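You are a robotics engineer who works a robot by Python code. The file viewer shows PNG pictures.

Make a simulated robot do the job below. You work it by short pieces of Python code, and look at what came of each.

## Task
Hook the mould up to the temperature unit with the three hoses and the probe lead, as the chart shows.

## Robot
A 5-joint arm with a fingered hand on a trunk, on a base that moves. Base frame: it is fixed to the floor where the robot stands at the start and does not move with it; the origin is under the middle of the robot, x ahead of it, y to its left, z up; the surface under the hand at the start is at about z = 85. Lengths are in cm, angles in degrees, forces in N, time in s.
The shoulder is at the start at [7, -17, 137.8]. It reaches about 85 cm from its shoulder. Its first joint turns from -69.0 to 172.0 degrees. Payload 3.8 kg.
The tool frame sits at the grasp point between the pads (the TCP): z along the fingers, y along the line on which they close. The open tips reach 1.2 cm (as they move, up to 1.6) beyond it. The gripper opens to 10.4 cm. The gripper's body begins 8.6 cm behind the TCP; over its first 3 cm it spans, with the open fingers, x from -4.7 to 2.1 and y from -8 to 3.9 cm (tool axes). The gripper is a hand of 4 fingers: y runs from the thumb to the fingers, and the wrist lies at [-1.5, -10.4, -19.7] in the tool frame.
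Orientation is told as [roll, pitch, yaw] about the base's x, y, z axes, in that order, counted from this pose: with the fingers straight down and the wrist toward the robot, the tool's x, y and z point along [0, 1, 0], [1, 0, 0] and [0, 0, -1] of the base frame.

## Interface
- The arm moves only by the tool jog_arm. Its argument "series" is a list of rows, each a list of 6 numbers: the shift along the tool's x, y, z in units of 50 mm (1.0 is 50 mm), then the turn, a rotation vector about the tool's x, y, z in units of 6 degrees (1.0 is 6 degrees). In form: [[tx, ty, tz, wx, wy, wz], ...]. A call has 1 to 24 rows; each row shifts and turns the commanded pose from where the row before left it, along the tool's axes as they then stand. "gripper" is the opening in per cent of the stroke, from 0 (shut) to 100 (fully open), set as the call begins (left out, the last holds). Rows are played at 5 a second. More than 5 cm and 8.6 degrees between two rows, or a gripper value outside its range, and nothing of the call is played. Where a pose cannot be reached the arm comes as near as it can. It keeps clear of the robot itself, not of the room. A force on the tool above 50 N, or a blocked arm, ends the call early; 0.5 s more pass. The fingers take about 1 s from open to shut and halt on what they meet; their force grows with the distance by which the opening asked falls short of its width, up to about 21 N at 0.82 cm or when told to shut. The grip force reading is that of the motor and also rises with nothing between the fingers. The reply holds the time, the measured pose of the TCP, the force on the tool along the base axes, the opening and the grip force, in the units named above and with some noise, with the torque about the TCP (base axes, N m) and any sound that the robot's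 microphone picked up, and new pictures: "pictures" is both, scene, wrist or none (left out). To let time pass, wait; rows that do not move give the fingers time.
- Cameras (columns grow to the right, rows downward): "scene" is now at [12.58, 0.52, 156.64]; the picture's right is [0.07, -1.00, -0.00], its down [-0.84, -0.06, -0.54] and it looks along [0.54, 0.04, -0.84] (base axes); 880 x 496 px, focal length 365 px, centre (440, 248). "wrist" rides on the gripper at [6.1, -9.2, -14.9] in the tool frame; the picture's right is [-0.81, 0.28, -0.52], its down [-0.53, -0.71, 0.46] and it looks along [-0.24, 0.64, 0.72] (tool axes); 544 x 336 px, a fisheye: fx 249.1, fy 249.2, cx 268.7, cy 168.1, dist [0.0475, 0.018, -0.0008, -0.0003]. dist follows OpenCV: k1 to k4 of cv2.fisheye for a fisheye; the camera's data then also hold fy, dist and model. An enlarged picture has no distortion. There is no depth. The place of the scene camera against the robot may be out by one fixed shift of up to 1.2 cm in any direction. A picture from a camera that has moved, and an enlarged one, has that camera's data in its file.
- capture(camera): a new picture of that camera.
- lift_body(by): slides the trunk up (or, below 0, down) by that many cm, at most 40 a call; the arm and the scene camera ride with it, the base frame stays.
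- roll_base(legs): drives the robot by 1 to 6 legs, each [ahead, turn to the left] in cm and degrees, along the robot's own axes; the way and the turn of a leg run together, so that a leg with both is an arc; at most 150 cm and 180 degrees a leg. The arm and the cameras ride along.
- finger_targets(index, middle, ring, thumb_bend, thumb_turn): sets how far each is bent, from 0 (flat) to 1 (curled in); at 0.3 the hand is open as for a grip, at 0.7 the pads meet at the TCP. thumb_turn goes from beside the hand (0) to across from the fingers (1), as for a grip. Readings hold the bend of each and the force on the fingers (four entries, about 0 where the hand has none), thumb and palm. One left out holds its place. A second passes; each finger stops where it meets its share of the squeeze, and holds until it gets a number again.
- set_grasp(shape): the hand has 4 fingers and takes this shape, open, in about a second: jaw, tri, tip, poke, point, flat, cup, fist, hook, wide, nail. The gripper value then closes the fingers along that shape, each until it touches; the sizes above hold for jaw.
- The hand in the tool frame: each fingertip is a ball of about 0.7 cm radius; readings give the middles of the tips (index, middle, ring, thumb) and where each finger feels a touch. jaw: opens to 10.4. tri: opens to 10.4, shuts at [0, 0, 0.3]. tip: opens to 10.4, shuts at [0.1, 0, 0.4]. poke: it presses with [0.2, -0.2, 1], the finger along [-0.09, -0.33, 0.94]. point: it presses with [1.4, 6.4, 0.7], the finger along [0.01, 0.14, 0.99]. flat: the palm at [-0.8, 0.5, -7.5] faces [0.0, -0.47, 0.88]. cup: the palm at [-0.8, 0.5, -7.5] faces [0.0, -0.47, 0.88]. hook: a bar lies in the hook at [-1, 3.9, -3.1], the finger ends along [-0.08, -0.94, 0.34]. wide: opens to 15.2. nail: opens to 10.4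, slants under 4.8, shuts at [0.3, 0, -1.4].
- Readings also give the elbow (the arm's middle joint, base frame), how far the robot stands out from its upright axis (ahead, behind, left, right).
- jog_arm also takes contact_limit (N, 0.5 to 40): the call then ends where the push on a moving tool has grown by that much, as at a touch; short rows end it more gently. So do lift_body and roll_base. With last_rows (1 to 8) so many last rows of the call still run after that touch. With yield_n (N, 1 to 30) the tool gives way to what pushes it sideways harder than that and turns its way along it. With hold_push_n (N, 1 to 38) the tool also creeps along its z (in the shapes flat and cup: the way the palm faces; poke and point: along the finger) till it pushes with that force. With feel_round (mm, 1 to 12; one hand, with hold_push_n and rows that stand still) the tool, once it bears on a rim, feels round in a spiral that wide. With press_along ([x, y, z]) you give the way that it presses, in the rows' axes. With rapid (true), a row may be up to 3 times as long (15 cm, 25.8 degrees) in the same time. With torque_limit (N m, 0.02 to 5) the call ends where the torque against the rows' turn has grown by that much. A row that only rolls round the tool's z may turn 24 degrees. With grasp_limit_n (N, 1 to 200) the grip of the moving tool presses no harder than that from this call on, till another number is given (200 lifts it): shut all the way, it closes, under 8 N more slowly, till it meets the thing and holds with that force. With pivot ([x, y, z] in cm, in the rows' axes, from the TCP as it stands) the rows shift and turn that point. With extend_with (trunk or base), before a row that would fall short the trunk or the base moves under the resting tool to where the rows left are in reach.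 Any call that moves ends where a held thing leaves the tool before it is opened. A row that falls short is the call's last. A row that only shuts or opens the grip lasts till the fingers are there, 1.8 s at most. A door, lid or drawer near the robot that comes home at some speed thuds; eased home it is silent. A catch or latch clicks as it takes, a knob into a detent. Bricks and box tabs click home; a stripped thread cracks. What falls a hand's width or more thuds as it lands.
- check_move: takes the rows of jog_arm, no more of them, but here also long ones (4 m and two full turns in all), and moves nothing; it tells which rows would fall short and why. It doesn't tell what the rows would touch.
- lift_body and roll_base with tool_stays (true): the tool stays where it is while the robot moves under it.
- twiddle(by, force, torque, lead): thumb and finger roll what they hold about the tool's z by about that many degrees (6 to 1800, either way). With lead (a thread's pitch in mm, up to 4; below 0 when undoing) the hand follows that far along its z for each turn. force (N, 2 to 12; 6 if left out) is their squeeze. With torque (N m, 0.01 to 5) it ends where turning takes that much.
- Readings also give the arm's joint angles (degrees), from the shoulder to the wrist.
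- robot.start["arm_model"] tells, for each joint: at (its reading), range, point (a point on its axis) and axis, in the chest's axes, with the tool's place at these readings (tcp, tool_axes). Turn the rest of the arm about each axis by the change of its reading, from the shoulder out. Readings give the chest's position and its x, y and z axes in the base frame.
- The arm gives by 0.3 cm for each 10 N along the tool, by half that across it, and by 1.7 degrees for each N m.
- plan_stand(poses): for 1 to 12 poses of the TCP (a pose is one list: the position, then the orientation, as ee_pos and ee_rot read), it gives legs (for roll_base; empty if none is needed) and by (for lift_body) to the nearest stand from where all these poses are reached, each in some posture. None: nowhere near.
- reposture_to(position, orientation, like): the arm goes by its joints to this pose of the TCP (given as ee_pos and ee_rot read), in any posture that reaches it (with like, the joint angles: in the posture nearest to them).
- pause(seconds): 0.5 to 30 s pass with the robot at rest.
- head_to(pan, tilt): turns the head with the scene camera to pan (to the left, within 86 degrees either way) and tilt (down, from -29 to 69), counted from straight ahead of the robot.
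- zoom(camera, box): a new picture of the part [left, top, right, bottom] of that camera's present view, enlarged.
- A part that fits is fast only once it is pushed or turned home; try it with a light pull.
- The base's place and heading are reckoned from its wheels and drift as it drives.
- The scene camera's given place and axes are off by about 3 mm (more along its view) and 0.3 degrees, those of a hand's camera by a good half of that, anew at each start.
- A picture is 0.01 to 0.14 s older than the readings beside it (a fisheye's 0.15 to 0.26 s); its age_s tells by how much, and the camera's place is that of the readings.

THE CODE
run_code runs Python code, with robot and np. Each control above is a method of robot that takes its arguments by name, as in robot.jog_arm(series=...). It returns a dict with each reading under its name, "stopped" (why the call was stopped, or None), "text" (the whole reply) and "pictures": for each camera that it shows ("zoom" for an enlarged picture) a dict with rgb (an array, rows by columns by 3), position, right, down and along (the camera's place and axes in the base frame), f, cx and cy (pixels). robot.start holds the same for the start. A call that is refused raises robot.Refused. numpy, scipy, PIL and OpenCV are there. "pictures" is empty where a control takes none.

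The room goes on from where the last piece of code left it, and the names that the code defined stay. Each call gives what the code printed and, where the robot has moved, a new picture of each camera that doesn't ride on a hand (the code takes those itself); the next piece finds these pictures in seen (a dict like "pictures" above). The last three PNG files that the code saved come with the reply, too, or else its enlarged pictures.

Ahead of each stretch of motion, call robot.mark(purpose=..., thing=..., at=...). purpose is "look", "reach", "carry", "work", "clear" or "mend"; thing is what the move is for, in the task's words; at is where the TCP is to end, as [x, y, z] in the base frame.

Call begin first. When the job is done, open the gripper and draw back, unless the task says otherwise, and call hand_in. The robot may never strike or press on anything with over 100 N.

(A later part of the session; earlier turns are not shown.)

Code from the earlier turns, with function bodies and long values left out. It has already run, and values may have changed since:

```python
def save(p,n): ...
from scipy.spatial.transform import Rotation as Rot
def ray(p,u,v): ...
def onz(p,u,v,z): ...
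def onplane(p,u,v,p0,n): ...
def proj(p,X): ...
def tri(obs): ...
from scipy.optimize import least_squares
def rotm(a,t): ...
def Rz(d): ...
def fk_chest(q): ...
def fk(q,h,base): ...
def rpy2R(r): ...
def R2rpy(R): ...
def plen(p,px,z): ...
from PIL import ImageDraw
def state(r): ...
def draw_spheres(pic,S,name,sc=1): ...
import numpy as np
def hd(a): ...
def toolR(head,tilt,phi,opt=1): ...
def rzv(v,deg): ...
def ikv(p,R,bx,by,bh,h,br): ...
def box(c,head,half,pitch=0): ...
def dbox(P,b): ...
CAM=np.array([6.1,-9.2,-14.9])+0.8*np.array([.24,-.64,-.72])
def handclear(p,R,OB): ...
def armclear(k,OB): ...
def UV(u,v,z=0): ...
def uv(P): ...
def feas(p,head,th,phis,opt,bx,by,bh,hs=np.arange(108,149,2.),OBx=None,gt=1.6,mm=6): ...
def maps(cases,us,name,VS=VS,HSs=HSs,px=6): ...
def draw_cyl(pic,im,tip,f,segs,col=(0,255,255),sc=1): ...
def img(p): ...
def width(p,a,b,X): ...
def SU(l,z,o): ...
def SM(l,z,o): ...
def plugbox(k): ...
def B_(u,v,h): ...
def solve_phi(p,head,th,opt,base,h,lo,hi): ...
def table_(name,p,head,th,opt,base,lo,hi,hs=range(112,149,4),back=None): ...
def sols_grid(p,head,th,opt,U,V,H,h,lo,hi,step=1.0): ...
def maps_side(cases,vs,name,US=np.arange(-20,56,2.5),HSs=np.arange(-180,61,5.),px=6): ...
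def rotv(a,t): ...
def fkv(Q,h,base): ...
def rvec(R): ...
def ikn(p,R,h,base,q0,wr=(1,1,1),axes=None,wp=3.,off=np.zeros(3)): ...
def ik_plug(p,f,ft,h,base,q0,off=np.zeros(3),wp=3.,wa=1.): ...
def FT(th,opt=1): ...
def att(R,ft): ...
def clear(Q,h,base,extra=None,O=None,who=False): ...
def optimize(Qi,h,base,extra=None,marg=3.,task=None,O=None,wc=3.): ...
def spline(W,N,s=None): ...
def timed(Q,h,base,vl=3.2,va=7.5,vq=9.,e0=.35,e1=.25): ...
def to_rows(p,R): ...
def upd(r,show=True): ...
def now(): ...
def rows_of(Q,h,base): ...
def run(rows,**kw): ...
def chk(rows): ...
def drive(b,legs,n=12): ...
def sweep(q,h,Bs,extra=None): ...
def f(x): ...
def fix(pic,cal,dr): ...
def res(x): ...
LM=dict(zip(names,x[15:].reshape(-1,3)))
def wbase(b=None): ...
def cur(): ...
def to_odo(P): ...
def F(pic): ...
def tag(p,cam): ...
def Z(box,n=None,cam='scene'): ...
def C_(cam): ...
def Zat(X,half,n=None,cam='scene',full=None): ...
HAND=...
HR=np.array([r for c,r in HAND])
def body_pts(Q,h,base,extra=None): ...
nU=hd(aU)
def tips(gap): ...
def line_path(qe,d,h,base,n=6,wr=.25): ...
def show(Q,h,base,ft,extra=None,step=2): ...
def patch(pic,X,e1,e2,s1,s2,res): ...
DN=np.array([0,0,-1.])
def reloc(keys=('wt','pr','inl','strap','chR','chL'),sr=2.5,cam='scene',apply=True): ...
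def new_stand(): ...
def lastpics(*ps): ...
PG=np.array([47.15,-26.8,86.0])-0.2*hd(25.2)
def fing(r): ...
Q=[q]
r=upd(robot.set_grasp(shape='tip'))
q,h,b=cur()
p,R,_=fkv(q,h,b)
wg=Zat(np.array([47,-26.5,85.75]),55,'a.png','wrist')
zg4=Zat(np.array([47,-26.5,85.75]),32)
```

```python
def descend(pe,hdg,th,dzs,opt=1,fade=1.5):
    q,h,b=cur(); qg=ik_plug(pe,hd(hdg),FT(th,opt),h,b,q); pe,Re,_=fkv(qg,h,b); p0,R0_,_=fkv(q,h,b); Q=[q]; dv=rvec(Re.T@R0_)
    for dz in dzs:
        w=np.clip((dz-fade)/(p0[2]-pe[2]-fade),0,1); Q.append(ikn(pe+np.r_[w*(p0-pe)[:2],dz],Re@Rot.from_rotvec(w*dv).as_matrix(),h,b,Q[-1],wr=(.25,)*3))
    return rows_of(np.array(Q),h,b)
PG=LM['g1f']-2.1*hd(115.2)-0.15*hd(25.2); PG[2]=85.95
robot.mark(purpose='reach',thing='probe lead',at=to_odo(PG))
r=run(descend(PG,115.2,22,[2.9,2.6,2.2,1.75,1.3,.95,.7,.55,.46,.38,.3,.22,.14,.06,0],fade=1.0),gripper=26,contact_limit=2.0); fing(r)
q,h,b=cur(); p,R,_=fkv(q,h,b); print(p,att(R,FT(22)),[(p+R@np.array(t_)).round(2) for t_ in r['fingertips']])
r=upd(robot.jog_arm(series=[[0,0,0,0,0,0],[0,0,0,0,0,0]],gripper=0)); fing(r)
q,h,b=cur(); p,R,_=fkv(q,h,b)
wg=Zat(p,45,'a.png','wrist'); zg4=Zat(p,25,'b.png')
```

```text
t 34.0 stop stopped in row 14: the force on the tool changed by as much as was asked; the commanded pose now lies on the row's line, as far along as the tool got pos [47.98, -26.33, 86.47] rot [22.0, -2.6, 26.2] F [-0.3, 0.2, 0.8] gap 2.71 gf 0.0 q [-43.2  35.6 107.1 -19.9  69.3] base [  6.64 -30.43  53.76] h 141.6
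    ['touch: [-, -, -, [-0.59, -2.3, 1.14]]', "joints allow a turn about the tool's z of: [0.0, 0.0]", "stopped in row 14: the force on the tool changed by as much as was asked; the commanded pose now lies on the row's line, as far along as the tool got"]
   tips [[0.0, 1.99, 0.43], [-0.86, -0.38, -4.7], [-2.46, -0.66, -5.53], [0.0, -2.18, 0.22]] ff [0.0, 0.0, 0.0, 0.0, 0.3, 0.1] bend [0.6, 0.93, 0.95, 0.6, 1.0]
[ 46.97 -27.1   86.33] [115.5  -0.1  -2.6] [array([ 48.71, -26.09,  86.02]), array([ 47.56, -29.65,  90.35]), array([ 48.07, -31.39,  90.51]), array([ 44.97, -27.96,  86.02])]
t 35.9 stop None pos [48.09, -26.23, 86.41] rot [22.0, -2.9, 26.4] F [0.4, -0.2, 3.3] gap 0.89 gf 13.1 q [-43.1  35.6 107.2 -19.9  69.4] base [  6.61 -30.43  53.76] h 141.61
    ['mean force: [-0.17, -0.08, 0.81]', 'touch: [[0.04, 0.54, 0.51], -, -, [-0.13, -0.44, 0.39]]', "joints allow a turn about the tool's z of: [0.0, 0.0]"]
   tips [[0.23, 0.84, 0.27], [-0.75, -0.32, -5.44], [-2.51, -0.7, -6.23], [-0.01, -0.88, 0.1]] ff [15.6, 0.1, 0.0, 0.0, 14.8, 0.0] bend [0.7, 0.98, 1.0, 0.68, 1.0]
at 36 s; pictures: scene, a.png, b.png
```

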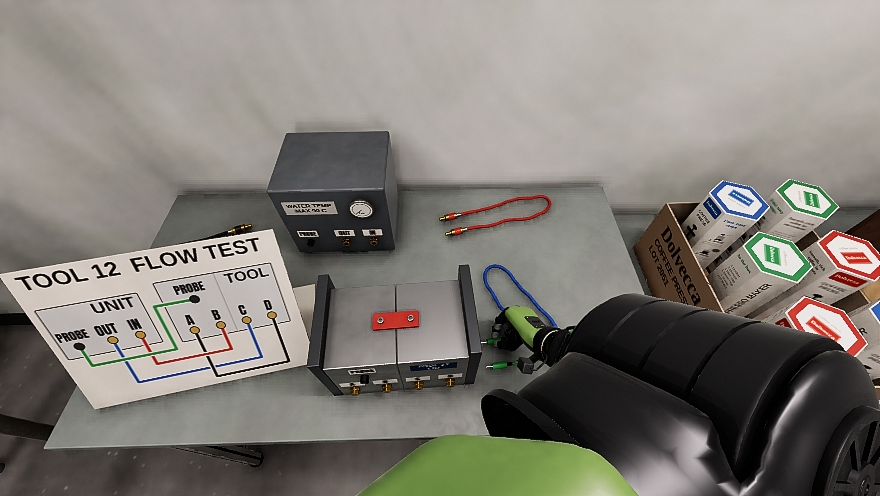

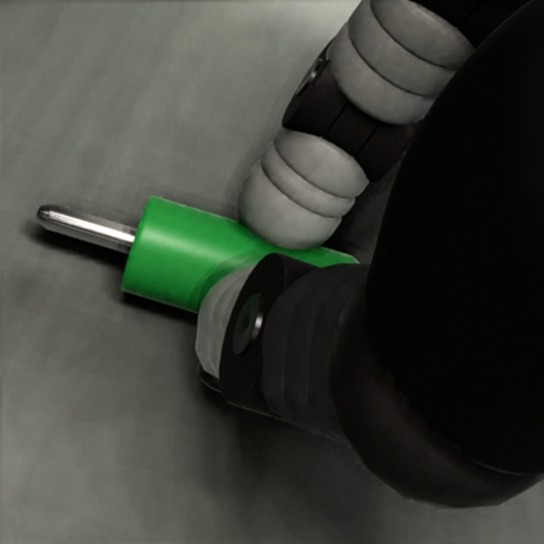

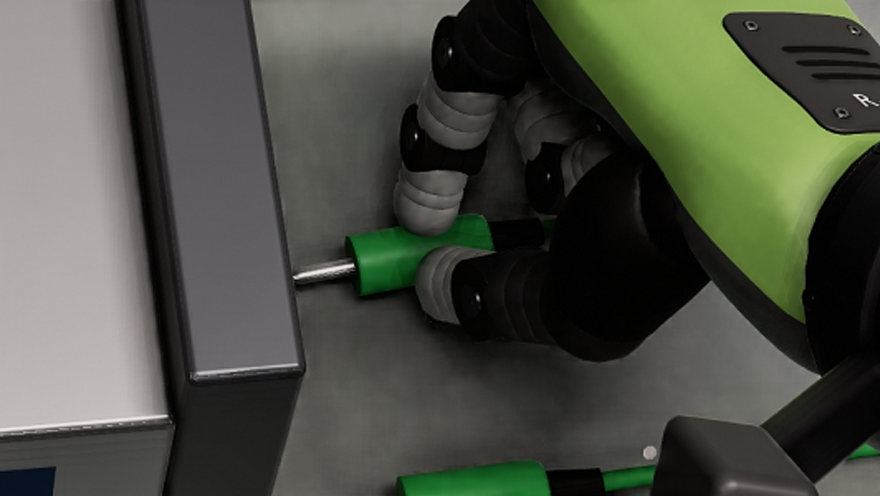

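```python
q,h,b=cur(); p,R,_=fkv(q,h,b)
tipw=onz(F(zg4),294,278,85.75); fw=onz(F(zg4),352,267,85.75); rw=onz(F(zg4),492,238,85.75); fdir=(fw-rw)/np.linalg.norm(fw-rw)
ft=R.T@fdir; tip_t=R.T@(fw+1.4*fdir-p); print(ft,tip_t,np.degrees(np.arctan2(fdir[1],fdir[0])))
def held(tip_t,ft,gap=.9,L=5.6,r=.65):
    t=tips(gap); return (np.vstack([t[0][[2,3,4]],[[0.1,gap/2+.7,.3]],[tip_t-.2*ft,tip_t-2*ft,tip_t-(L-1.5)*ft]]),np.r_[t[1][[2,3,4]],.7,.25,r,r])
EX=held(tip_t,ft)
qpre=ik_plug(LM['UP']-1.1*nU,nU,ft,h,b,np.array([28,-7,58,-61,141.]),off=tip_t); qin=ik_plug(LM['UP']+1.4*nU,nU,ft,h,b,qpre,off=tip_t)
for x in (qpre,qin): print(x,att(fkv(x,h,b)[1],ft),clear(x,h,b,who=True))
qa=ikn(p+[0.5,0,2.5],R,h,b,q,wr=(.25,)*3)
qb=ik_plug(UV(50,-40,93),hd(75.),ft,h,b,q); qc=ik_plug(UV(53,-22,96),hd(35.),ft,h,b,qb)
Qi=spline([q,qa,qb,qc,qpre],28,[0,.08,.35,.65,1])
def task(t,p,R,Q): 
    f=R@ft; return np.r_[0.5*np.maximum(p[:,2]-(88+12*np.minimum(t/.5,1)),0),5*f[:,2]]
Qc=optimize(Qi,h,b,EX,marg=3,task=task); Qc=timed(Qc,h,b,vl=2.4,va=7); show(Qc,h,b,ft,EX); print(len(Qc)); chk(rows_of(Qc,h,b))
```

```text
[ 0.93 -0.08  0.37] [2.8  0.   1.87] 120.19952606810317
[ 28.93  -7.83  59.61 -65.72 145.42] [19.8  0.  59.2] {'table': (3.0, (12,)), 'mould': (4.6, (2,)), 'strap': (4.8, (15,)), 'plateL': (1.9, (1,)), 'unit': (2.8, (5,)), 'gauge': (2.7, (5,)), 'chart': (3.4, (0,)), 'foot': (3.8, (12,))}
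[ 34.49  -6.47  50.97 -63.73 145.41] [19.7  0.  57.4] {'table': (3.1, (12,)), 'plateL': (4.3, (1,)), 'unit': (0.4, (5,)), 'gauge': (1.8, (5,)), 'chart': (3.2, (0,)), 'foot': (4.9, (12,))}
0 [-43.  36. 107. -20.  69.] [ 47.  -27.   86.4] [120.2   0.   -2.7] 0.0
2 [-40.  38. 108. -27.  76.] [ 49.9 -26.2  87.3] [114.3  -0.4  -1.3] 0.9
4 [-35.  40. 110. -38.  84.] [ 54.  -24.8  89.2] [104.6  -0.3  -0.3] 2.7
6 [-28.  40. 111. -50.  90.] [ 57.6 -22.9  91.6] [95.1 -0.2 -0.4] 3.5
8 [-20.  37. 112. -63.  91.] [ 60.5 -20.4  94.4] [86.2 -0.2 -0.3] 3.4
10 [ -9.  32. 113. -77.  90.] [ 61.8 -16.9  97.2] [78.2 -0.3  2.4] 3.0
12 [ -0.  25. 112. -88.  90.] [ 60.4 -12.6  98.4] [72.2  0.2  9.4] 3.1
14 [  5.  18. 110. -94.  92.] [57.8 -8.6 98.4] [67.2  0.9 17.5] 3.0
16 [  9.  12. 106. -97.  97.] [55.2 -4.7 97.8] [61.6  1.4 25.4] 3.8
18 [ 12.   6. 102. -97. 104.] [52.9 -0.6 97.1] [55.3  1.8 33. ] 3.0
20 [ 15.   2.  95. -95. 112.] [51.3  3.9 96.2] [48.5  1.6 39.7] 2.9
22 [ 20.  -2.  86. -90. 120.] [50.8  8.5 95.3] [41.7  1.  45.1] 3.2
24 [ 25.  -5.  75. -82. 129.] [50.8 13.1 94.1] [33.9  0.7 50.3] 3.2
26 [ 28.  -7.  65. -72. 139.] [50.5 16.7 92.5] [25.   0.5 55.9] 2.5
28 [ 29.  -8.  60. -66. 145.] [50.2 18.3 91.5] [19.8  0.  59.2] 1.9
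{'table': (0.0, (0, 19)), 'mould': (3.7, (19, 4)), 'strap': (4.8, (28, 22)), 'plateL': (1.9, (28, 1)), 'plateR': (2.5, (0, 18)), 'unit': (2.3, (28, 18)), 'gauge': (2.7, (28, 5)), 'chart': (3.4, (28, 0)), 'foot': (3.8, (28, 12))}
29
every row is in reach
fingertips at the last pose, as now bent (base frame): [[51.8, 13.5, 93.2], [51.0, 9.4, 97.3], [49.3, 8.6, 97.8], [51.1, 14.4, 94.5]]
at 36 s; pictures: scene
```

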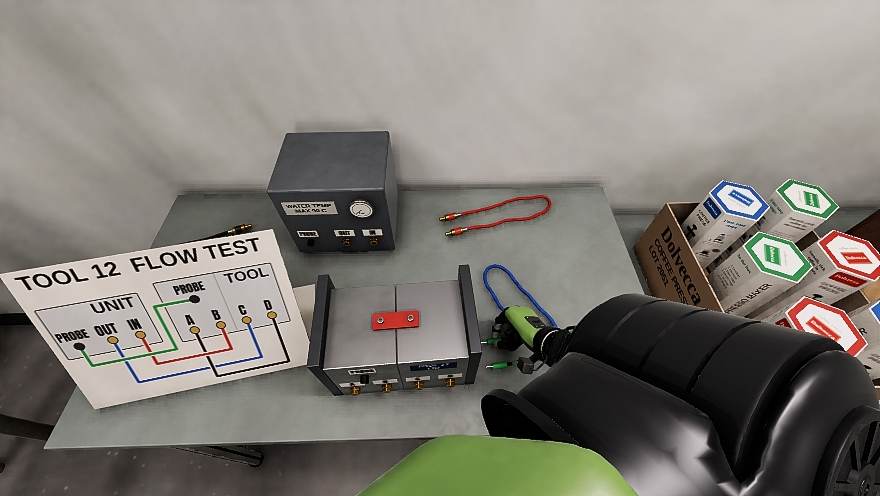

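```python
qa=ikn(p+[0.3,0.1,2.2],R,h,b,q,wr=(.25,)*3)
Qo=optimize(spline([qa,qb,qc,qpre],26,[0,.3,.62,1]),h,b,EX,marg=3,task=lambda t,p,R,Q: np.r_[0.5*np.maximum(p[:,2]-(90+10*np.minimum(t/.5,1)),0),5*(R@ft)[:,2]])
Qc=timed(np.vstack([q,(q+qa)/2,Qo[:11]]),h,b,vl=2.2,va=7,e0=.2); show(Qc,h,b,ft,EX,3)
robot.mark(purpose='carry',thing='probe lead',at=to_odo(fkv(qpre,h,b)[0]))
r=run(rows_of(Qc,h,b)+[[0]*6]*2); fing(r)
q,h,b=cur(); p,R,_=fkv(q,h,b)
wg=Zat(p+R@tip_t*.4,45,'a.png','wrist'); zg4=Zat(p+R@tip_t*.4,22,'b.png')
```

```text
0 [-43.  36. 107. -20.  69.] [ 47.  -27.   86.4] [120.2   0.   -2.7] 0.0
3 [-43.  41. 112. -28.  77.] [ 49.  -26.4  88.9] [116.9  -0.5  -1.1] 2.5
6 [-34.  41. 113. -44.  86.] [ 54.8 -24.2  90.7] [101.8  -1.3  -0.2] 3.2
9 [-22.  38. 113. -61.  91.] [ 59.6 -21.2  93.8] [87.4 -0.7  0.1] 3.5
12 [ -9.  32. 113. -78.  91.] [ 61.8 -17.1  97. ] [76.3 -0.3  3.2] 3.0
14 [ -5.  29. 112. -83.  91.] [ 61.6 -15.3  97.8] [73.3 -0.1  5.7] 3.0
{'table': (0.0, (0, 19)), 'mould': (4.5, (0, 18)), 'plateR': (2.5, (0, 18))}
t 37.0 stop stopped in row 4: the held thing left the tool; the commanded pose is now the measured one pos [48.14, -26.32, 87.98] rot [22.1, -2.0, 26.6] F [-1.1, 0.0, -0.7] gap 0.0 gf 14.8 q [-44.7  39.1 110.4 -22.   73. ] base [  6.59 -30.44  53.76] h 141.6
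    ["joints allow a turn about the tool's z of: [0.0, 0.0]", 'stopped in row 4: the held thing left the tool; the commanded pose is now the measured one']
   tips [[0.07, 0.73, 0.51], [-0.83, -0.41, -4.73], [-2.49, -0.7, -5.5], [-0.03, -0.58, 0.32]] ff [0.0, 0.1, 0.0, 0.0, 0.0, 0.0] bend [0.68, 0.93, 0.95, 0.71, 1.0]
at 37 s; pictures: scene, a.png, b.png
```

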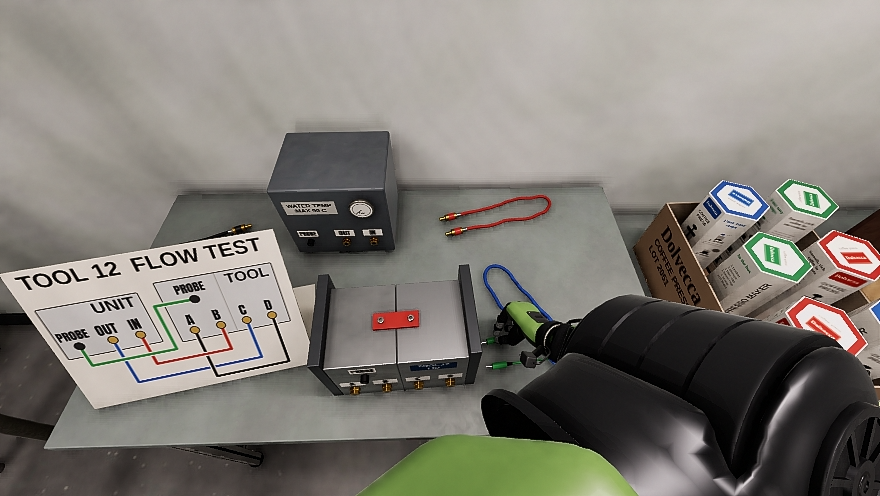

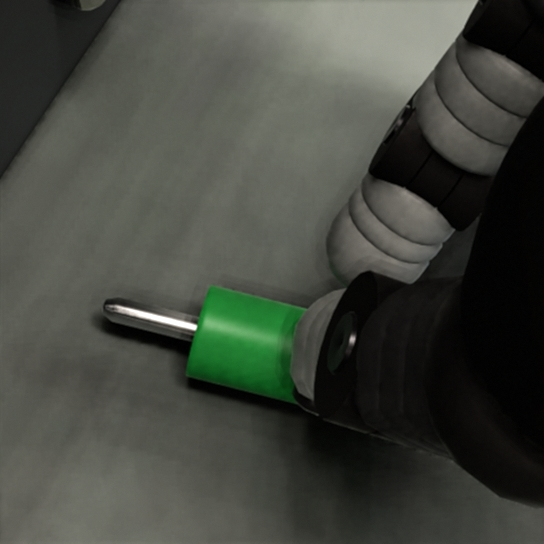

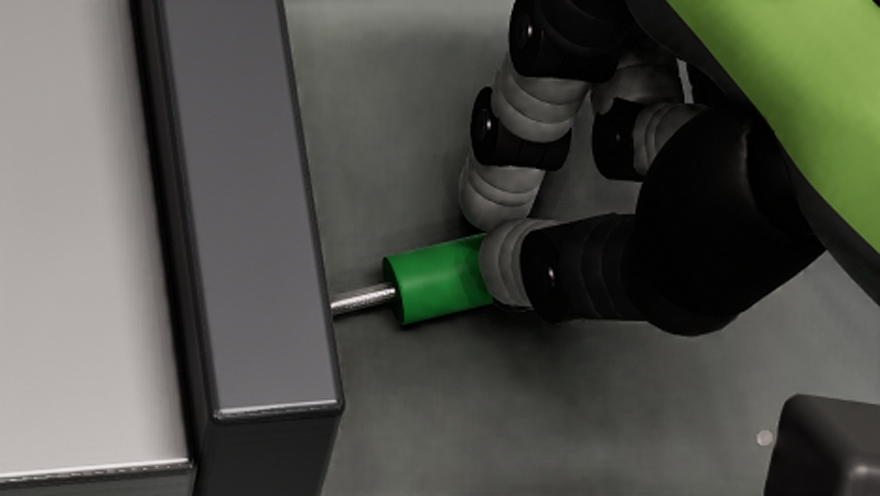

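```python
robot.mark(purpose='mend',thing='probe lead',at=to_odo(PG))
q,h,b=cur(); p,R,_=fkv(q,h,b)
fw=onz(F(zg4),393,291,85.75); tw=onz(F(zg4),333,308,85.75); print(fw,tw,np.degrees(np.arctan2(*(tw-fw)[[1,0]])))
fw2=onz(F(wg),198,333,85.75); tw2=onz(F(wg),104,307,85.75); print(fw2,tw2,np.degrees(np.arctan2(*(tw2-fw2)[[1,0]])))
Q=[q]+[ikn(p+[0,0,dz],R@Rot.from_rotvec(R.T@np.radians([0,0,a_])).as_matrix(),h,b,q,wr=(.25,)*3) for dz,a_ in ((.5,2),(1.0,4))]
run(rows_of(np.array(Q),h,b))
r=upd(robot.set_grasp(shape='nail')); fing(r)
wg=Zat(np.array([47,-26.5,85.75]),55,'a.png','wrist'); zg4=Zat(np.array([47,-26.5,85.75]),25,'b.png')
```

```text
[ 46.28 -25.11  85.75] [ 45.6  -24.11  85.75] 124.29821371925166
[ 45.89 -25.18  85.75] [ 45.2  -24.01  85.75] 120.47572614403464
t 37.9 stop None pos [48.01, -26.24, 89.0] rot [22.1, -2.7, 29.9] F [0.2, 0.4, -0.4] gap 0.0 gf 21.5 q [-46.2  41.9 111.8 -20.5  73.2] base [  6.65 -30.41  53.76] h 141.6
    ["joints allow a turn about the tool's z of: [0.0, 0.0]"]
t 38.8 stop None pos [48.06, -26.26, 88.97] rot [22.1, -2.7, 29.9] F [0.0, -0.2, 0.4] gap 9.61 gf 0.1 q [-46.2  41.9 111.7 -20.4  73.2] base [  6.66 -30.42  53.76] h 141.6
   tips [[0.02, 5.27, 0.43], [-0.99, -0.42, -4.85], [-2.53, -0.75, -5.63], [0.0, -5.34, 0.35]] ff [0.0, 0.0, 0.0, 0.1, 0.0, 0.1] bend [0.33, 0.94, 0.96, 0.32, 0.98]
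at 39 s; pictures: scene, a.png, b.png
```

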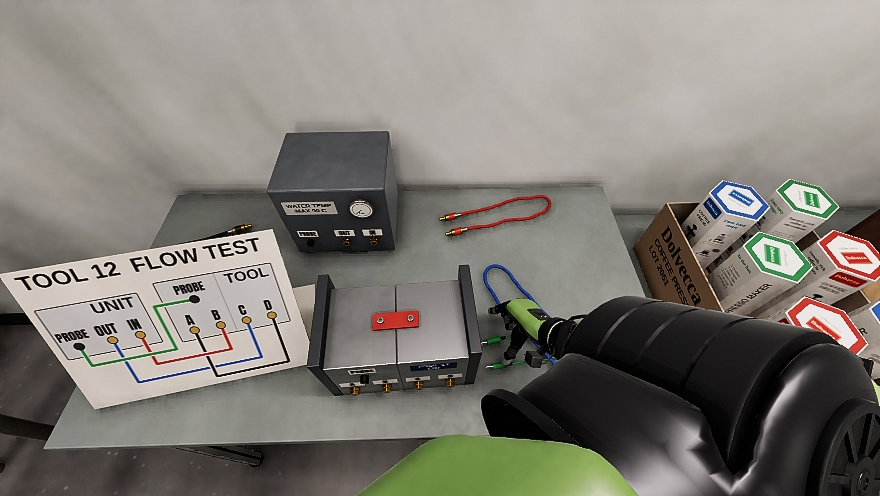

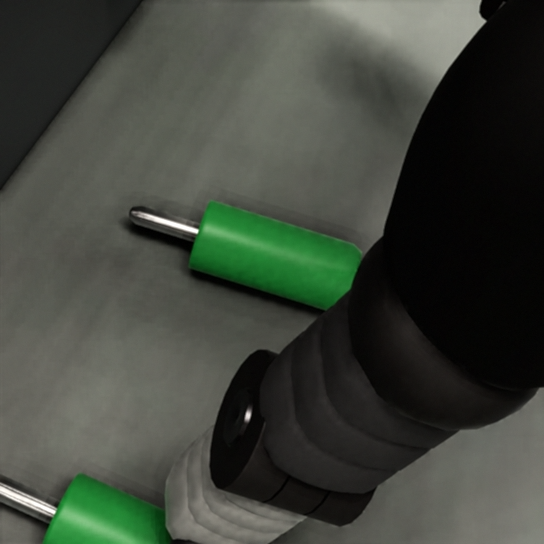

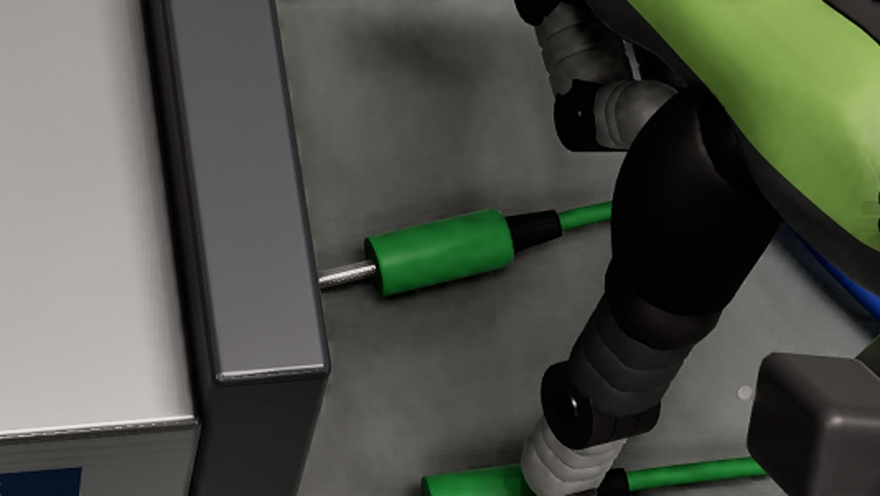

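```python
fw=onz(F(zg4),373,268,85.75); rw=onz(F(zg4),510,236,85.75); fw2=onz(F(wg),199,236,85.75); print(fw,rw,fw2,np.degrees(np.arctan2(*(fw-rw)[[1,0]])))
PG=(fw+fw2)/2-1.85*hd(122.); PG[2]=84.7
robot.mark(purpose='reach',thing='probe lead',at=to_odo(PG+[0,0,.8]))
r=run(descend(PG,114,22,[4.1,3.8,3.4,3.0,2.6,2.2,1.9,1.65,1.45,1.3,1.17,1.05,.93,.81,.69,.57,.45,.33,.21,.1,0],fade=2.2),gripper=25,contact_limit=2.5); fing(r)
q,h,b=cur(); p,R,_=fkv(q,h,b); print(p,att(R,FT(22)),[(p+R@np.array(t_)).round(2) for t_ in r['fingertips']])
wg=Zat(p,45,'a.png','wrist'); zg4=Zat(p,25,'b.png')
```

```text
[ 46.25 -25.09  85.75] [ 47.88 -27.73  85.75] [ 46.05 -25.2   85.75] 121.64104236936605
t 43.4 stop None pos [48.17, -26.14, 84.77] rot [22.1, -3.3, 25.2] F [-0.1, -0.9, -0.2] gap 2.63 gf 0.0 q [-40.9  32.3 103.5 -18.1  66.7] base [  6.64 -30.41  53.76] h 141.6
    ["joints allow a turn about the tool's z of: [0.0, 0.0]"]
   tips [[0.19, 2.02, -1.43], [-0.83, -0.35, -4.71], [-2.53, -0.75, -5.63], [0.18, -2.14, -1.49]] ff [0.0, 0.1, 0.0, 0.1, 0.1, 0.0] bend [0.71, 0.93, 0.95, 0.5, 1.0]
[ 47.12 -26.67  84.79] [114.4   0.2  -3.3] [array([ 49.04, -26.2 ,  86.3 ]), array([ 47.65, -29.23,  88.81]), array([ 48.07, -31.15,  89.  ]), array([ 45.27, -27.95,  86.11])]
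at 43 s; pictures: scene, a.png, b.png
```

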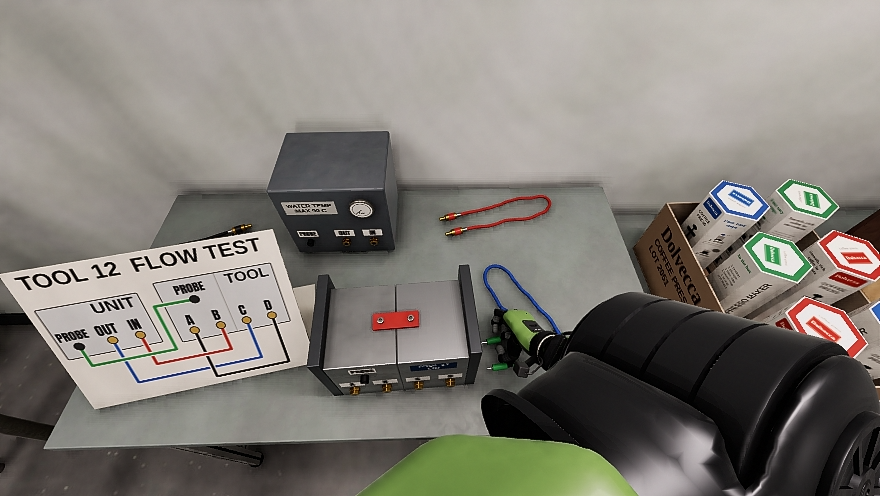

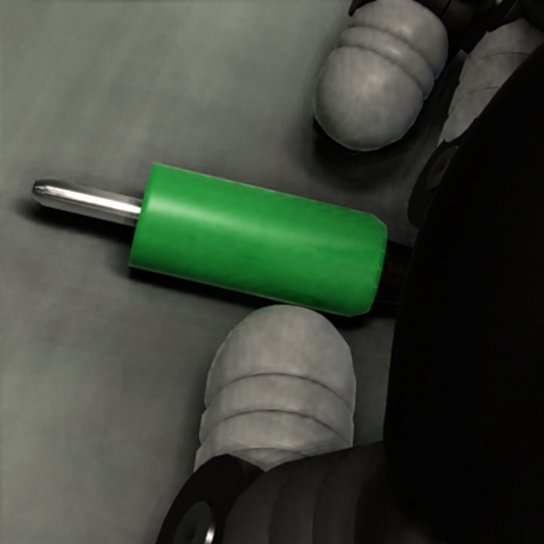

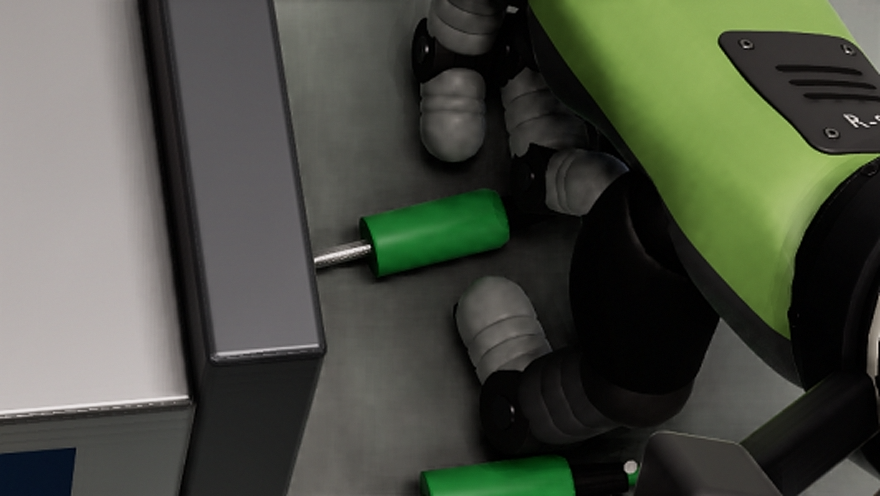

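```python
q,h,b=cur()
for th in (20,22,24,26,28):
  for back in (2.2,):
    f_=FT(th); tt=np.array([.2,0,-1.3])+(1.4+back)*f_
    o=[]
    for d in (-0.8,1.4):
        x=ik_plug(LM['UP']+d*nU,nU,f_,h,b,qpre,off=tt); o.append((att(fkv(x,h,b)[1],f_)[2],{k:v[0] for k,v in clear(x,h,b,who=True).items() if v[0]<3}))
    print(th,back,o)
zc_=Zat(fkv(q,h,b)[0]+fkv(q,h,b)[1]@CAM,22); im=img(zc_); d=ImageDraw.Draw(im); p,R,_=fkv(q,h,b)
# camera box in the hand camera's own axes
wf=F(wg); A=np.stack([wf['right'],wf['down'],wf['along']],1); c0=wf['position']
def drawbox(pic,d,c0,A,lo,hi):
    V=np.array([[x,y,z] for x in (lo[0],hi[0]) for y in (lo[1],hi[1]) for z in (lo[2],hi[2])]); P=proj(pic,c0+V@A.T)
    for i in range(8):
        for j in range(i):
            if (V[i]!=V[j]).sum()==1: d.line([tuple(P[i]),tuple(P[j])],fill=(0,255,255))
drawbox(F(zc_),d,c0,A,(-1.1,-1.1,-1.9),(1.1,1.1,-.1)); im.save('a.png')
```

```text
20 2.2 [(np.float64(60.0), {'table': 1.6, 'plateL': 1.3, 'unit': 2.8, 'gauge': 2.8, 'chart': 2.5, 'foot': 2.1}), (np.float64(58.3), {'table': 1.7, 'unit': 0.6, 'gauge': 2.0, 'chart': 2.4})]
22 2.2 [(np.float64(61.9), {'table': 1.5, 'plateL': 0.6, 'gauge': 2.9, 'chart': 2.7, 'foot': 2.0}), (np.float64(60.2), {'table': 1.6, 'plateL': 2.2, 'unit': 1.2, 'gauge': 1.7, 'chart': 2.6})]
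24 2.2 [(np.float64(63.9), {'table': 1.4, 'mould': 2.7, 'plateL': -0.1, 'chart': 2.9, 'foot': 1.8}), (np.float64(62.1), {'table': 1.5, 'plateL': 1.5, 'unit': 1.7, 'gauge': 1.5, 'chart': 2.8})]
26 2.2 [(np.float64(65.9), {'table': 1.3, 'mould': 1.9, 'strap': 2.4, 'plateL': -0.8, 'foot': 1.7}), (np.float64(64.1), {'table': 1.4, 'plateL': 0.8, 'unit': 2.2, 'gauge': 1.5})]
28 2.2 [(np.float64(67.9), {'table': 1.2, 'mould': 1.2, 'strap': 2.0, 'plateL': -1.5, 'foot': 1.5}), (np.float64(66.2), {'table': 1.3, 'mould': 2.7, 'plateL': 0.0, 'unit': 2.3, 'gauge': 1.8})]
at 43 s; pictures: a.png
```

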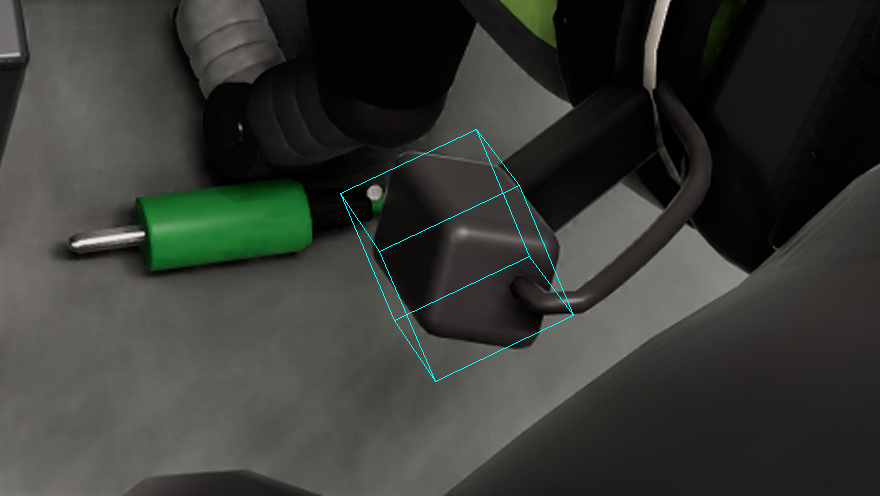

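```python
HAND[5]=(CAM,1.6); HR[5]=1.6
q,h,b=cur(); p,R,_=fkv(q,h,b); dn=R.T@DN
r=upd(robot.jog_arm(series=[[*(dn*0.09/5),0,0,0]]*9,contact_limit=3.0)); fing(r)
q,h,b=cur(); p,R,_=fkv(q,h,b); print(p,[(p+R@np.array(t_)).round(2) for t_ in r['fingertips']])
r=upd(robot.jog_arm(series=[[0]*6]*5,gripper=0,grasp_limit_n=5,hold_push_n=3,press_along=[float(x) for x in dn])); fing(r)
q,h,b=cur(); p,R,_=fkv(q,h,b); print(p,[(p+R@np.array(t_)).round(2) for t_ in r['fingertips']])
wg=Zat(p,45,'a.png','wrist'); zg4=Zat(p,25,'b.png')
```

```text
t 45.3 stop stopped in row 7: the force on the tool changed by as much as was asked; the commanded pose now lies on the row's line, as far along as the tool got pos [48.08, -25.98, 84.55] rot [22.1, -3.3, 25.1] F [-0.2, 0.2, 1.0] gap 2.63 gf 0.1 q [-40.8  31.9 102.9 -17.8  66.3] base [  6.63 -30.43  53.76] h 141.6
    ['touch: [-, -, -, [-0.18, -2.33, -0.7]]', "joints allow a turn about the tool's z of: [0.0, 0.0]", "stopped in row 7: the force on the tool changed by as much as was asked; the commanded pose now lies on the row's line, as far along as the tool got"]
   tips [[0.19, 2.02, -1.43], [-0.83, -0.35, -4.71], [-2.53, -0.75, -5.63], [0.18, -2.14, -1.49]] ff [0.0, 0.0, 0.0, 0.0, 1.3, 0.0] bend [0.71, 0.93, 0.95, 0.5, 1.0]
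[ 47.02 -26.86  84.46] [array([ 48.94, -26.38,  85.96]), array([ 47.54, -29.4 ,  88.49]), array([ 47.96, -31.32,  88.68]), array([ 45.16, -28.13,  85.78])]
t 47.8 stop None pos [48.12, -26.03, 84.48] rot [22.2, -3.4, 25.2] F [-0.3, 0.0, 2.6] gap 0.83 gf 5.5 q [-40.6  31.7 102.5 -17.4  66.1] base [  6.6  -30.43  53.76] h 141.6
    ['mean force: [-0.47, -0.49, 3.11]', 'touch: [[0.32, 0.53, -1.28], -, -, [0.31, -0.89, -1.26]]', "joints allow a turn about the tool's z of: [0.0, 0.0]"]
   tips [[0.33, 0.95, -1.38], [-0.83, -0.38, -5.72], [-2.52, -0.51, -6.39], [0.35, -1.26, -1.57]] ff [5.0, 0.0, 0.0, 0.0, 6.5, 0.1] bend [0.75, 1.0, 1.0, 0.5, 1.0]
[ 47.04 -26.81  84.34] [array([ 47.92, -26.64,  85.8 ]), array([ 47.63, -29.74,  89.3 ]), array([ 48.27, -31.45,  89.28]), array([ 45.92, -27.6 ,  85.85])]
at 48 s; pictures: scene, a.png, b.png
```

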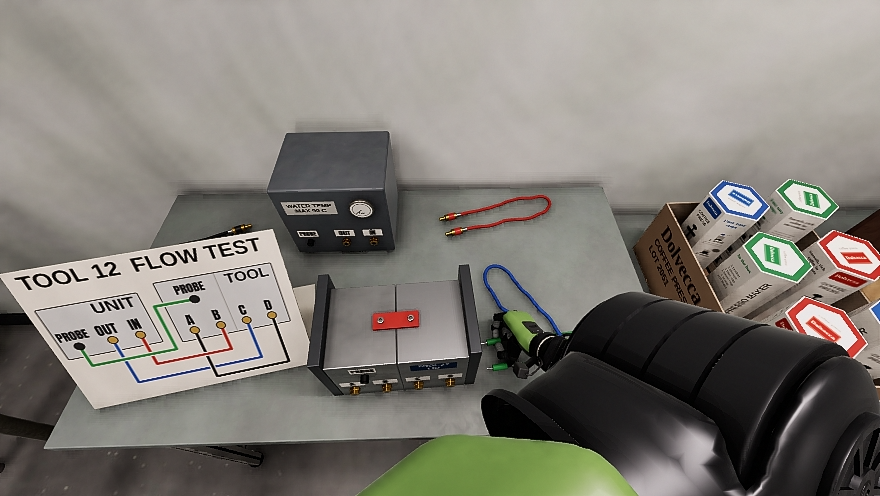

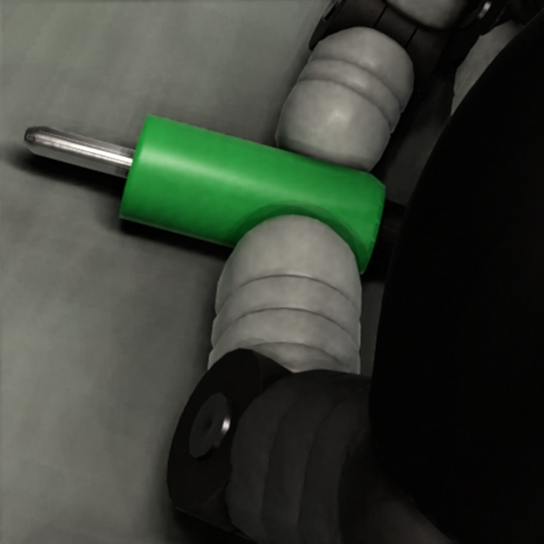

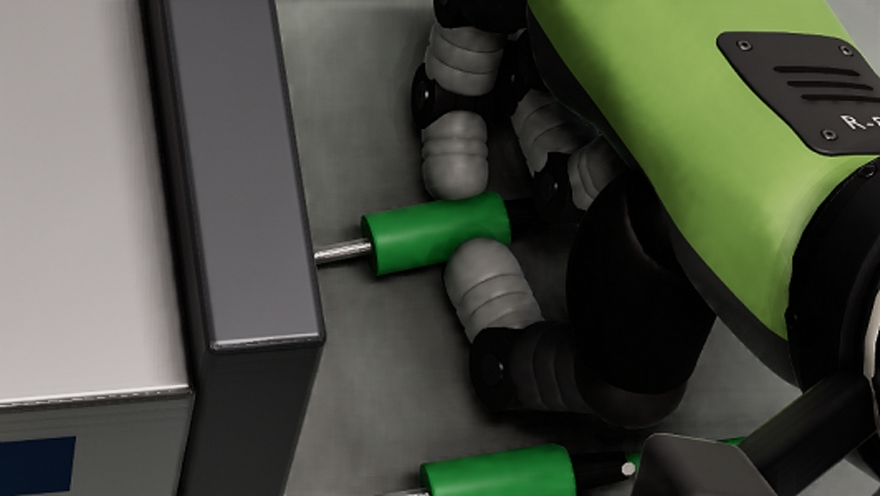

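```python
robot.mark(purpose='carry',thing='probe lead',at=to_odo(LM['UP']-4.5*nU))
q,h,b=cur(); p,R,_=fkv(q,h,b)
Q=[q,q,q]+[ikn(p+[0,0,dz],R,h,b,q,wr=(.25,)*3) for dz in (.4,1.1,1.8,2.2)]
r=run(rows_of(np.array(Q),h,b)+[[0]*6]*3,grasp_limit_n=10); fing(r)
q,h,b=cur(); p,R,_=fkv(q,h,b)
wg=Zat(p+R@[1,0,-1],45,'a.png','wrist'); zg4=Zat(p+R@[1,0,-1],25,'b.png')
```

```text
t 49.7 stop None pos [48.25, -26.1, 86.45] rot [22.3, -2.3, 25.2] F [-0.4, -0.5, 0.3] gap 0.74 gf 9.9 q [-42.7  35.3 107.4 -20.9  70. ] base [  6.65 -30.42  53.76] h 141.6
    ['mean force: [0.42, -0.18, -0.41]', 'touch: [[0.28, 0.49, -1.33], -, -, [0.25, -0.89, -1.47]]', "joints allow a turn about the tool's z of: [0.0, 0.0]"]
   tips [[0.37, 0.93, -1.38], [-0.91, -0.28, -5.81], [-2.6, -0.39, -6.66], [0.35, -1.26, -1.57]] ff [8.0, 0.0, 0.0, 0.1, 8.1, 0.0] bend [0.75, 1.0, 1.0, 0.5, 1.0]
at 50 s; pictures: scene, a.png, b.png
```

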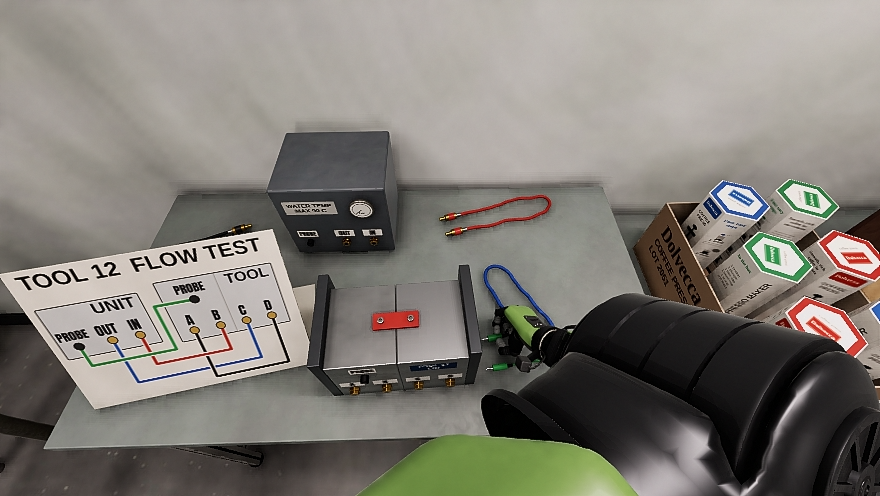

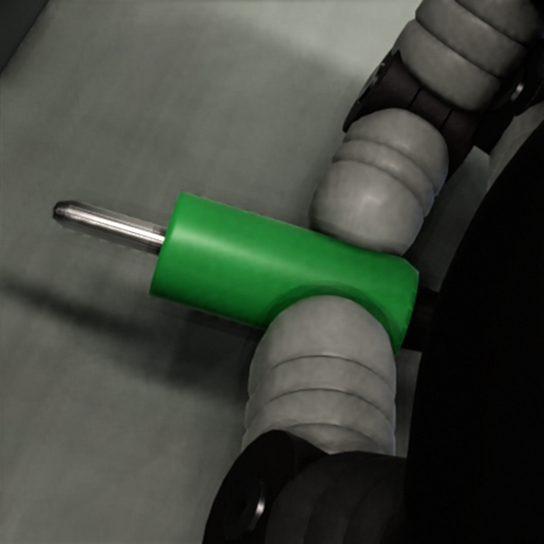

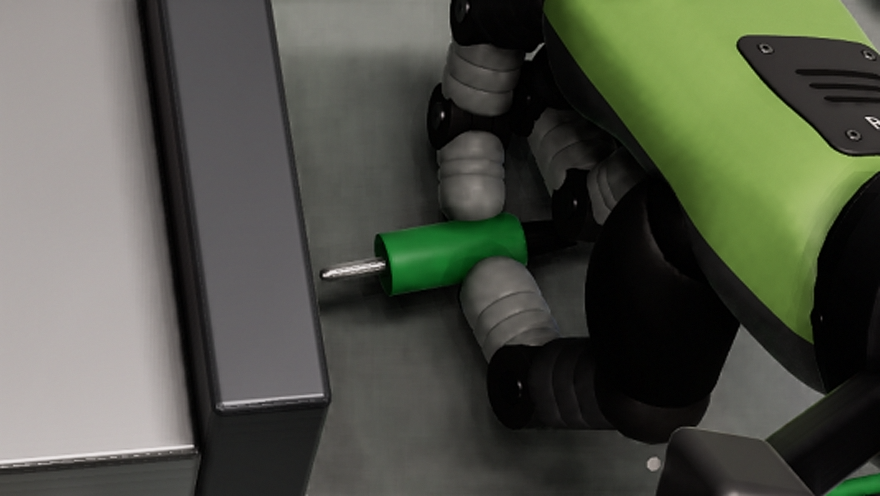

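```python
q,h,b=cur(); p,R,_=fkv(q,h,b)
ft=FT(22)+[0,-.05,0]; ft/=np.linalg.norm(ft); tip_t=np.array([.3,-.2,-1.3])+3.6*ft
EX=(np.array([[.3,1.2,-1.4],[.3,-1.4,-1.5],[0.2,-3,-1.8],tip_t-.2*ft,tip_t-2*ft,tip_t-4.2*ft]),np.array([.75,.75,1,.25,.65,.65]))
qpre=ik_plug(LM['UP']-0.9*nU,nU,ft,h,b,qpre,off=tip_t); print(clear(qpre,h,b,EX,who=True))
qb=ik_plug(UV(50,-40,92),hd(75.),ft,h,b,q); qc=ik_plug(UV(53,-22,96),hd(35.),ft,h,b,qb)
Qo=optimize(spline([q,qb,qc,qpre],26,[0,.3,.62,1]),h,b,EX,marg=3,task=lambda t,p,R,Q: np.r_[0.5*np.maximum(p[:,2]-(88+12*np.minimum(t/.5,1)),0),5*(R@ft)[:,2]])
show(Qo,h,b,ft,EX,3)
Qc=timed(Qo[:15],h,b,vl=2.0,va=6,e0=.25); print(len(Qc))
r=run(rows_of(Qc,h,b)+[[0]*6]*2); fing(r)
q,h,b=cur(); p,R,_=fkv(q,h,b)
wg=Zat(p+R@[1,0,-1],45,'a.png','wrist'); zg4=Zat(p+R@[1,0,-1],22,'b.png')
```

```text
{'table': (1.4, (12,)), 'mould': (3.8, (20,)), 'strap': (4.0, (21,)), 'plateL': (1.0, (0,)), 'unit': (2.1, (17,)), 'gauge': (3.0, (5,)), 'chart': (2.4, (0,)), 'foot': (1.8, (12,))}
0 [-43.  35. 107. -21.  70.] [ 47.1 -26.7  86.4] [117.4   0.1  -2.4] 1.7
3 [-34.  39. 110. -40.  85.] [ 54.5 -24.5  89.2] [100.8  -0.5   0. ] 3.0
6 [-22.  38. 112. -58.  91.] [ 59.7 -21.2  93.1] [87.1 -0.5 -0.3] 3.7
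9 [-10.  33. 113. -74.  89.] [ 61.9 -17.2  96.8] [78.3 -0.5  1.5] 3.1
12 [ -0.  24. 112. -87.  87.] [ 60.1 -12.   98.5] [72.9  0.   9. ] 3.1
15 [  7.  13. 108. -94.  89.] [55.7 -5.4 98.1] [68.1  1.1 21. ] 4.3
18 [ 13.   4.  99. -94.  97.] [51.7  2.2 96.7] [61.3  1.9 33.4] 3.0
21 [ 22.  -3.  82. -86. 109.] [50.4 10.  94.6] [51.2  1.4 42.9] 3.5
24 [ 29.  -7.  61. -68. 133.] [50.1 17.5 91.4] [30.5  1.4 54.8] 2.3
25 [ 30.  -8.  53. -58. 145.] [49.8 19.7 90.1] [19.8 -0.  61. ] 1.0
{'table': (1.4, (25, 12)), 'mould': (3.8, (25, 20)), 'strap': (4.0, (25, 21)), 'plateL': (1.0, (25, 0)), 'plateR': (2.3, (0, 17)), 'unit': (2.1, (25, 17)), 'gauge': (3.0, (25, 5)), 'chart': (2.4, (25, 0)), 'foot': (1.8, (25, 12))}
20
t 54.0 stop None pos [58.11, -6.72, 98.46] rot [21.8, 16.8, -22.1] F [-0.7, -0.8, -0.3] gap 0.74 gf 10.2 q [  5.1  16.9 109.6 -92.3  87.7] base [  6.65 -30.41  53.76] h 141.6
    ['mean force: [0.14, -0.92, -0.57]', 'touch: [[0.31, 0.43, -1.27], -, -, [0.39, -0.84, -1.26]]', "joints allow a turn about the tool's z of: [30.0, 0.0]"]
   tips [[0.37, 0.93, -1.38], [-0.91, -0.28, -5.81], [-2.6, -0.39, -6.66], [0.35, -1.3, -1.55]] ff [8.0, 0.1, 0.0, 0.0, 8.1, 0.0] bend [0.75, 1.0, 1.0, 0.5, 1.0]
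at 54 s; pictures: scene, a.png, b.png
```

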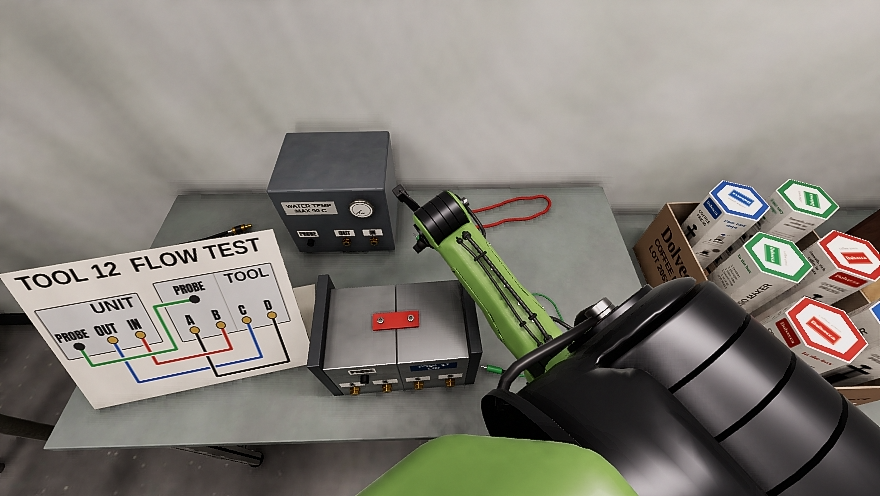

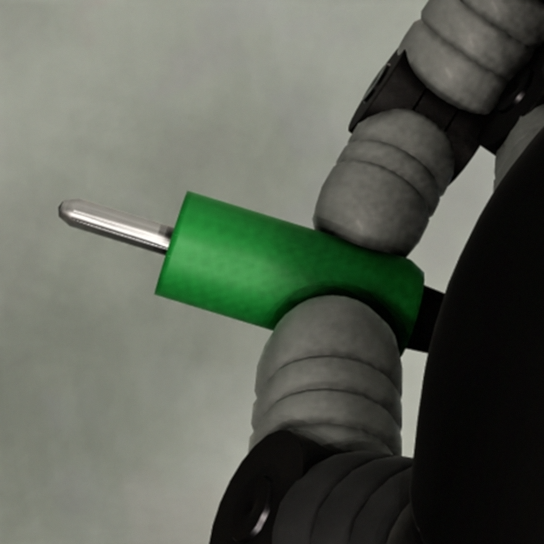

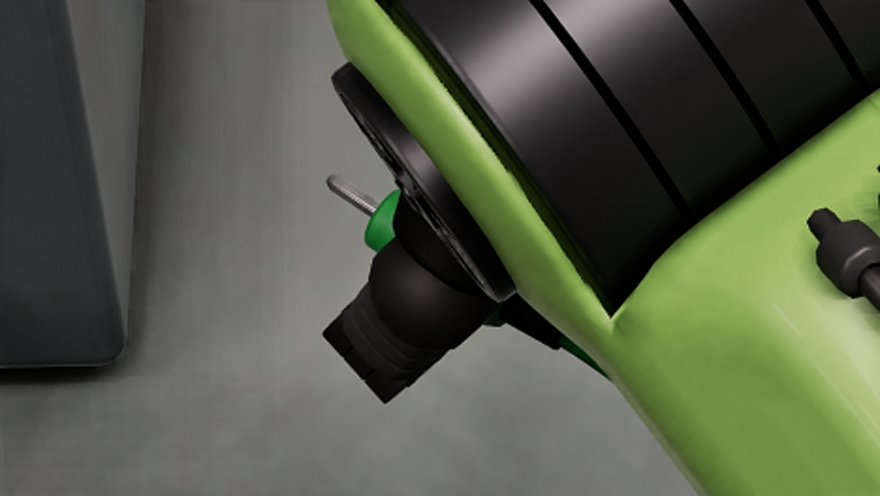

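```python
def sil(pic,c,f,r_):
    """the two silhouette points of a circle round the axis"""
    v=c-pic['position']; n=np.cross(f,v); n/=np.linalg.norm(n); return proj(pic,np.array([c+r_*n,c-r_*n]))
def fitplug(O,tip0,f0,prior=None):
    """O: (picture, s, radius, u, v); radius 0 is a point on the axis, else a corner of the outline"""
    e1=np.cross(f0,[0.1,0.2,1]); e1/=np.linalg.norm(e1); e2=np.cross(f0,e1); pics=[F(o[0]) for o in O]
    def un(x): f=f0+x[3]*e1+x[4]*e2; return x[:3],f/np.linalg.norm(f)
    def res(x):
        t,f=un(x); r=[]
        for pic,(_,s,r_,u,v) in zip(pics,O):
            c=t-s*f; k=np.linalg.norm(c-pic['position'])/pic['f']
            if r_==0: d=proj(pic,c)[0]-[u,v]
            else:
                S_=sil(pic,c,f,r_)-[u,v]; d=S_[np.linalg.norm(S_,axis=1).argmin()]
            r+=list(d*k)
        if prior is not None: r+=list(prior(t,f))
        return np.array(r)
    s=least_squares(res,np.r_[tip0,0,0]); t,f=un(s.x); return t,f,s.fun
def angs(ft): return np.degrees([np.arctan2(ft[2],abs(ft[0])),np.arcsin(ft[1])]).round(1)
q,h,b=cur(); p,R,_=fkv(q,h,b)
Ow=[(wg,0,0,58,208),(wg,1.4,.65,189,191),(wg,1.4,.65,156,293),(wg,4.7,0,424,316)]; Os=[(zg4,0,0,327,177),(zg4,5.65,0,561,338)]
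for O in (Ow,Ow+Os):
    t,f,rs=fitplug(O,p+R@tip_t,R@ft); print(R.T@(t-p),angs(R.T@f),rs)
print(tri([(F(wg),58,208),(F(zg4),327,177)]))
wf=F(wg); print('cam in tool',R.T@(wf['position']-p))
```

```text
[ 3.53 -0.41 -0.2 ] [11.9 -9.4] [ 0.01  0.   -0.01 -0.02 -0.    0.01  0.    0.  ]
[ 3.59 -0.36 -0.11] [20.8 -3.2] [-0.05 -0.03 -0.07 -0.04 -0.08  0.    0.08  0.08  0.04  0.03  0.09  0.  ]
(array([ 58.53,  -4.6 , 100.06]), array([0.03, 0.03]))
cam in tool [  6.11  -9.15 -15.12]
at 54 s; pictures: none, as the robot has not moved
```

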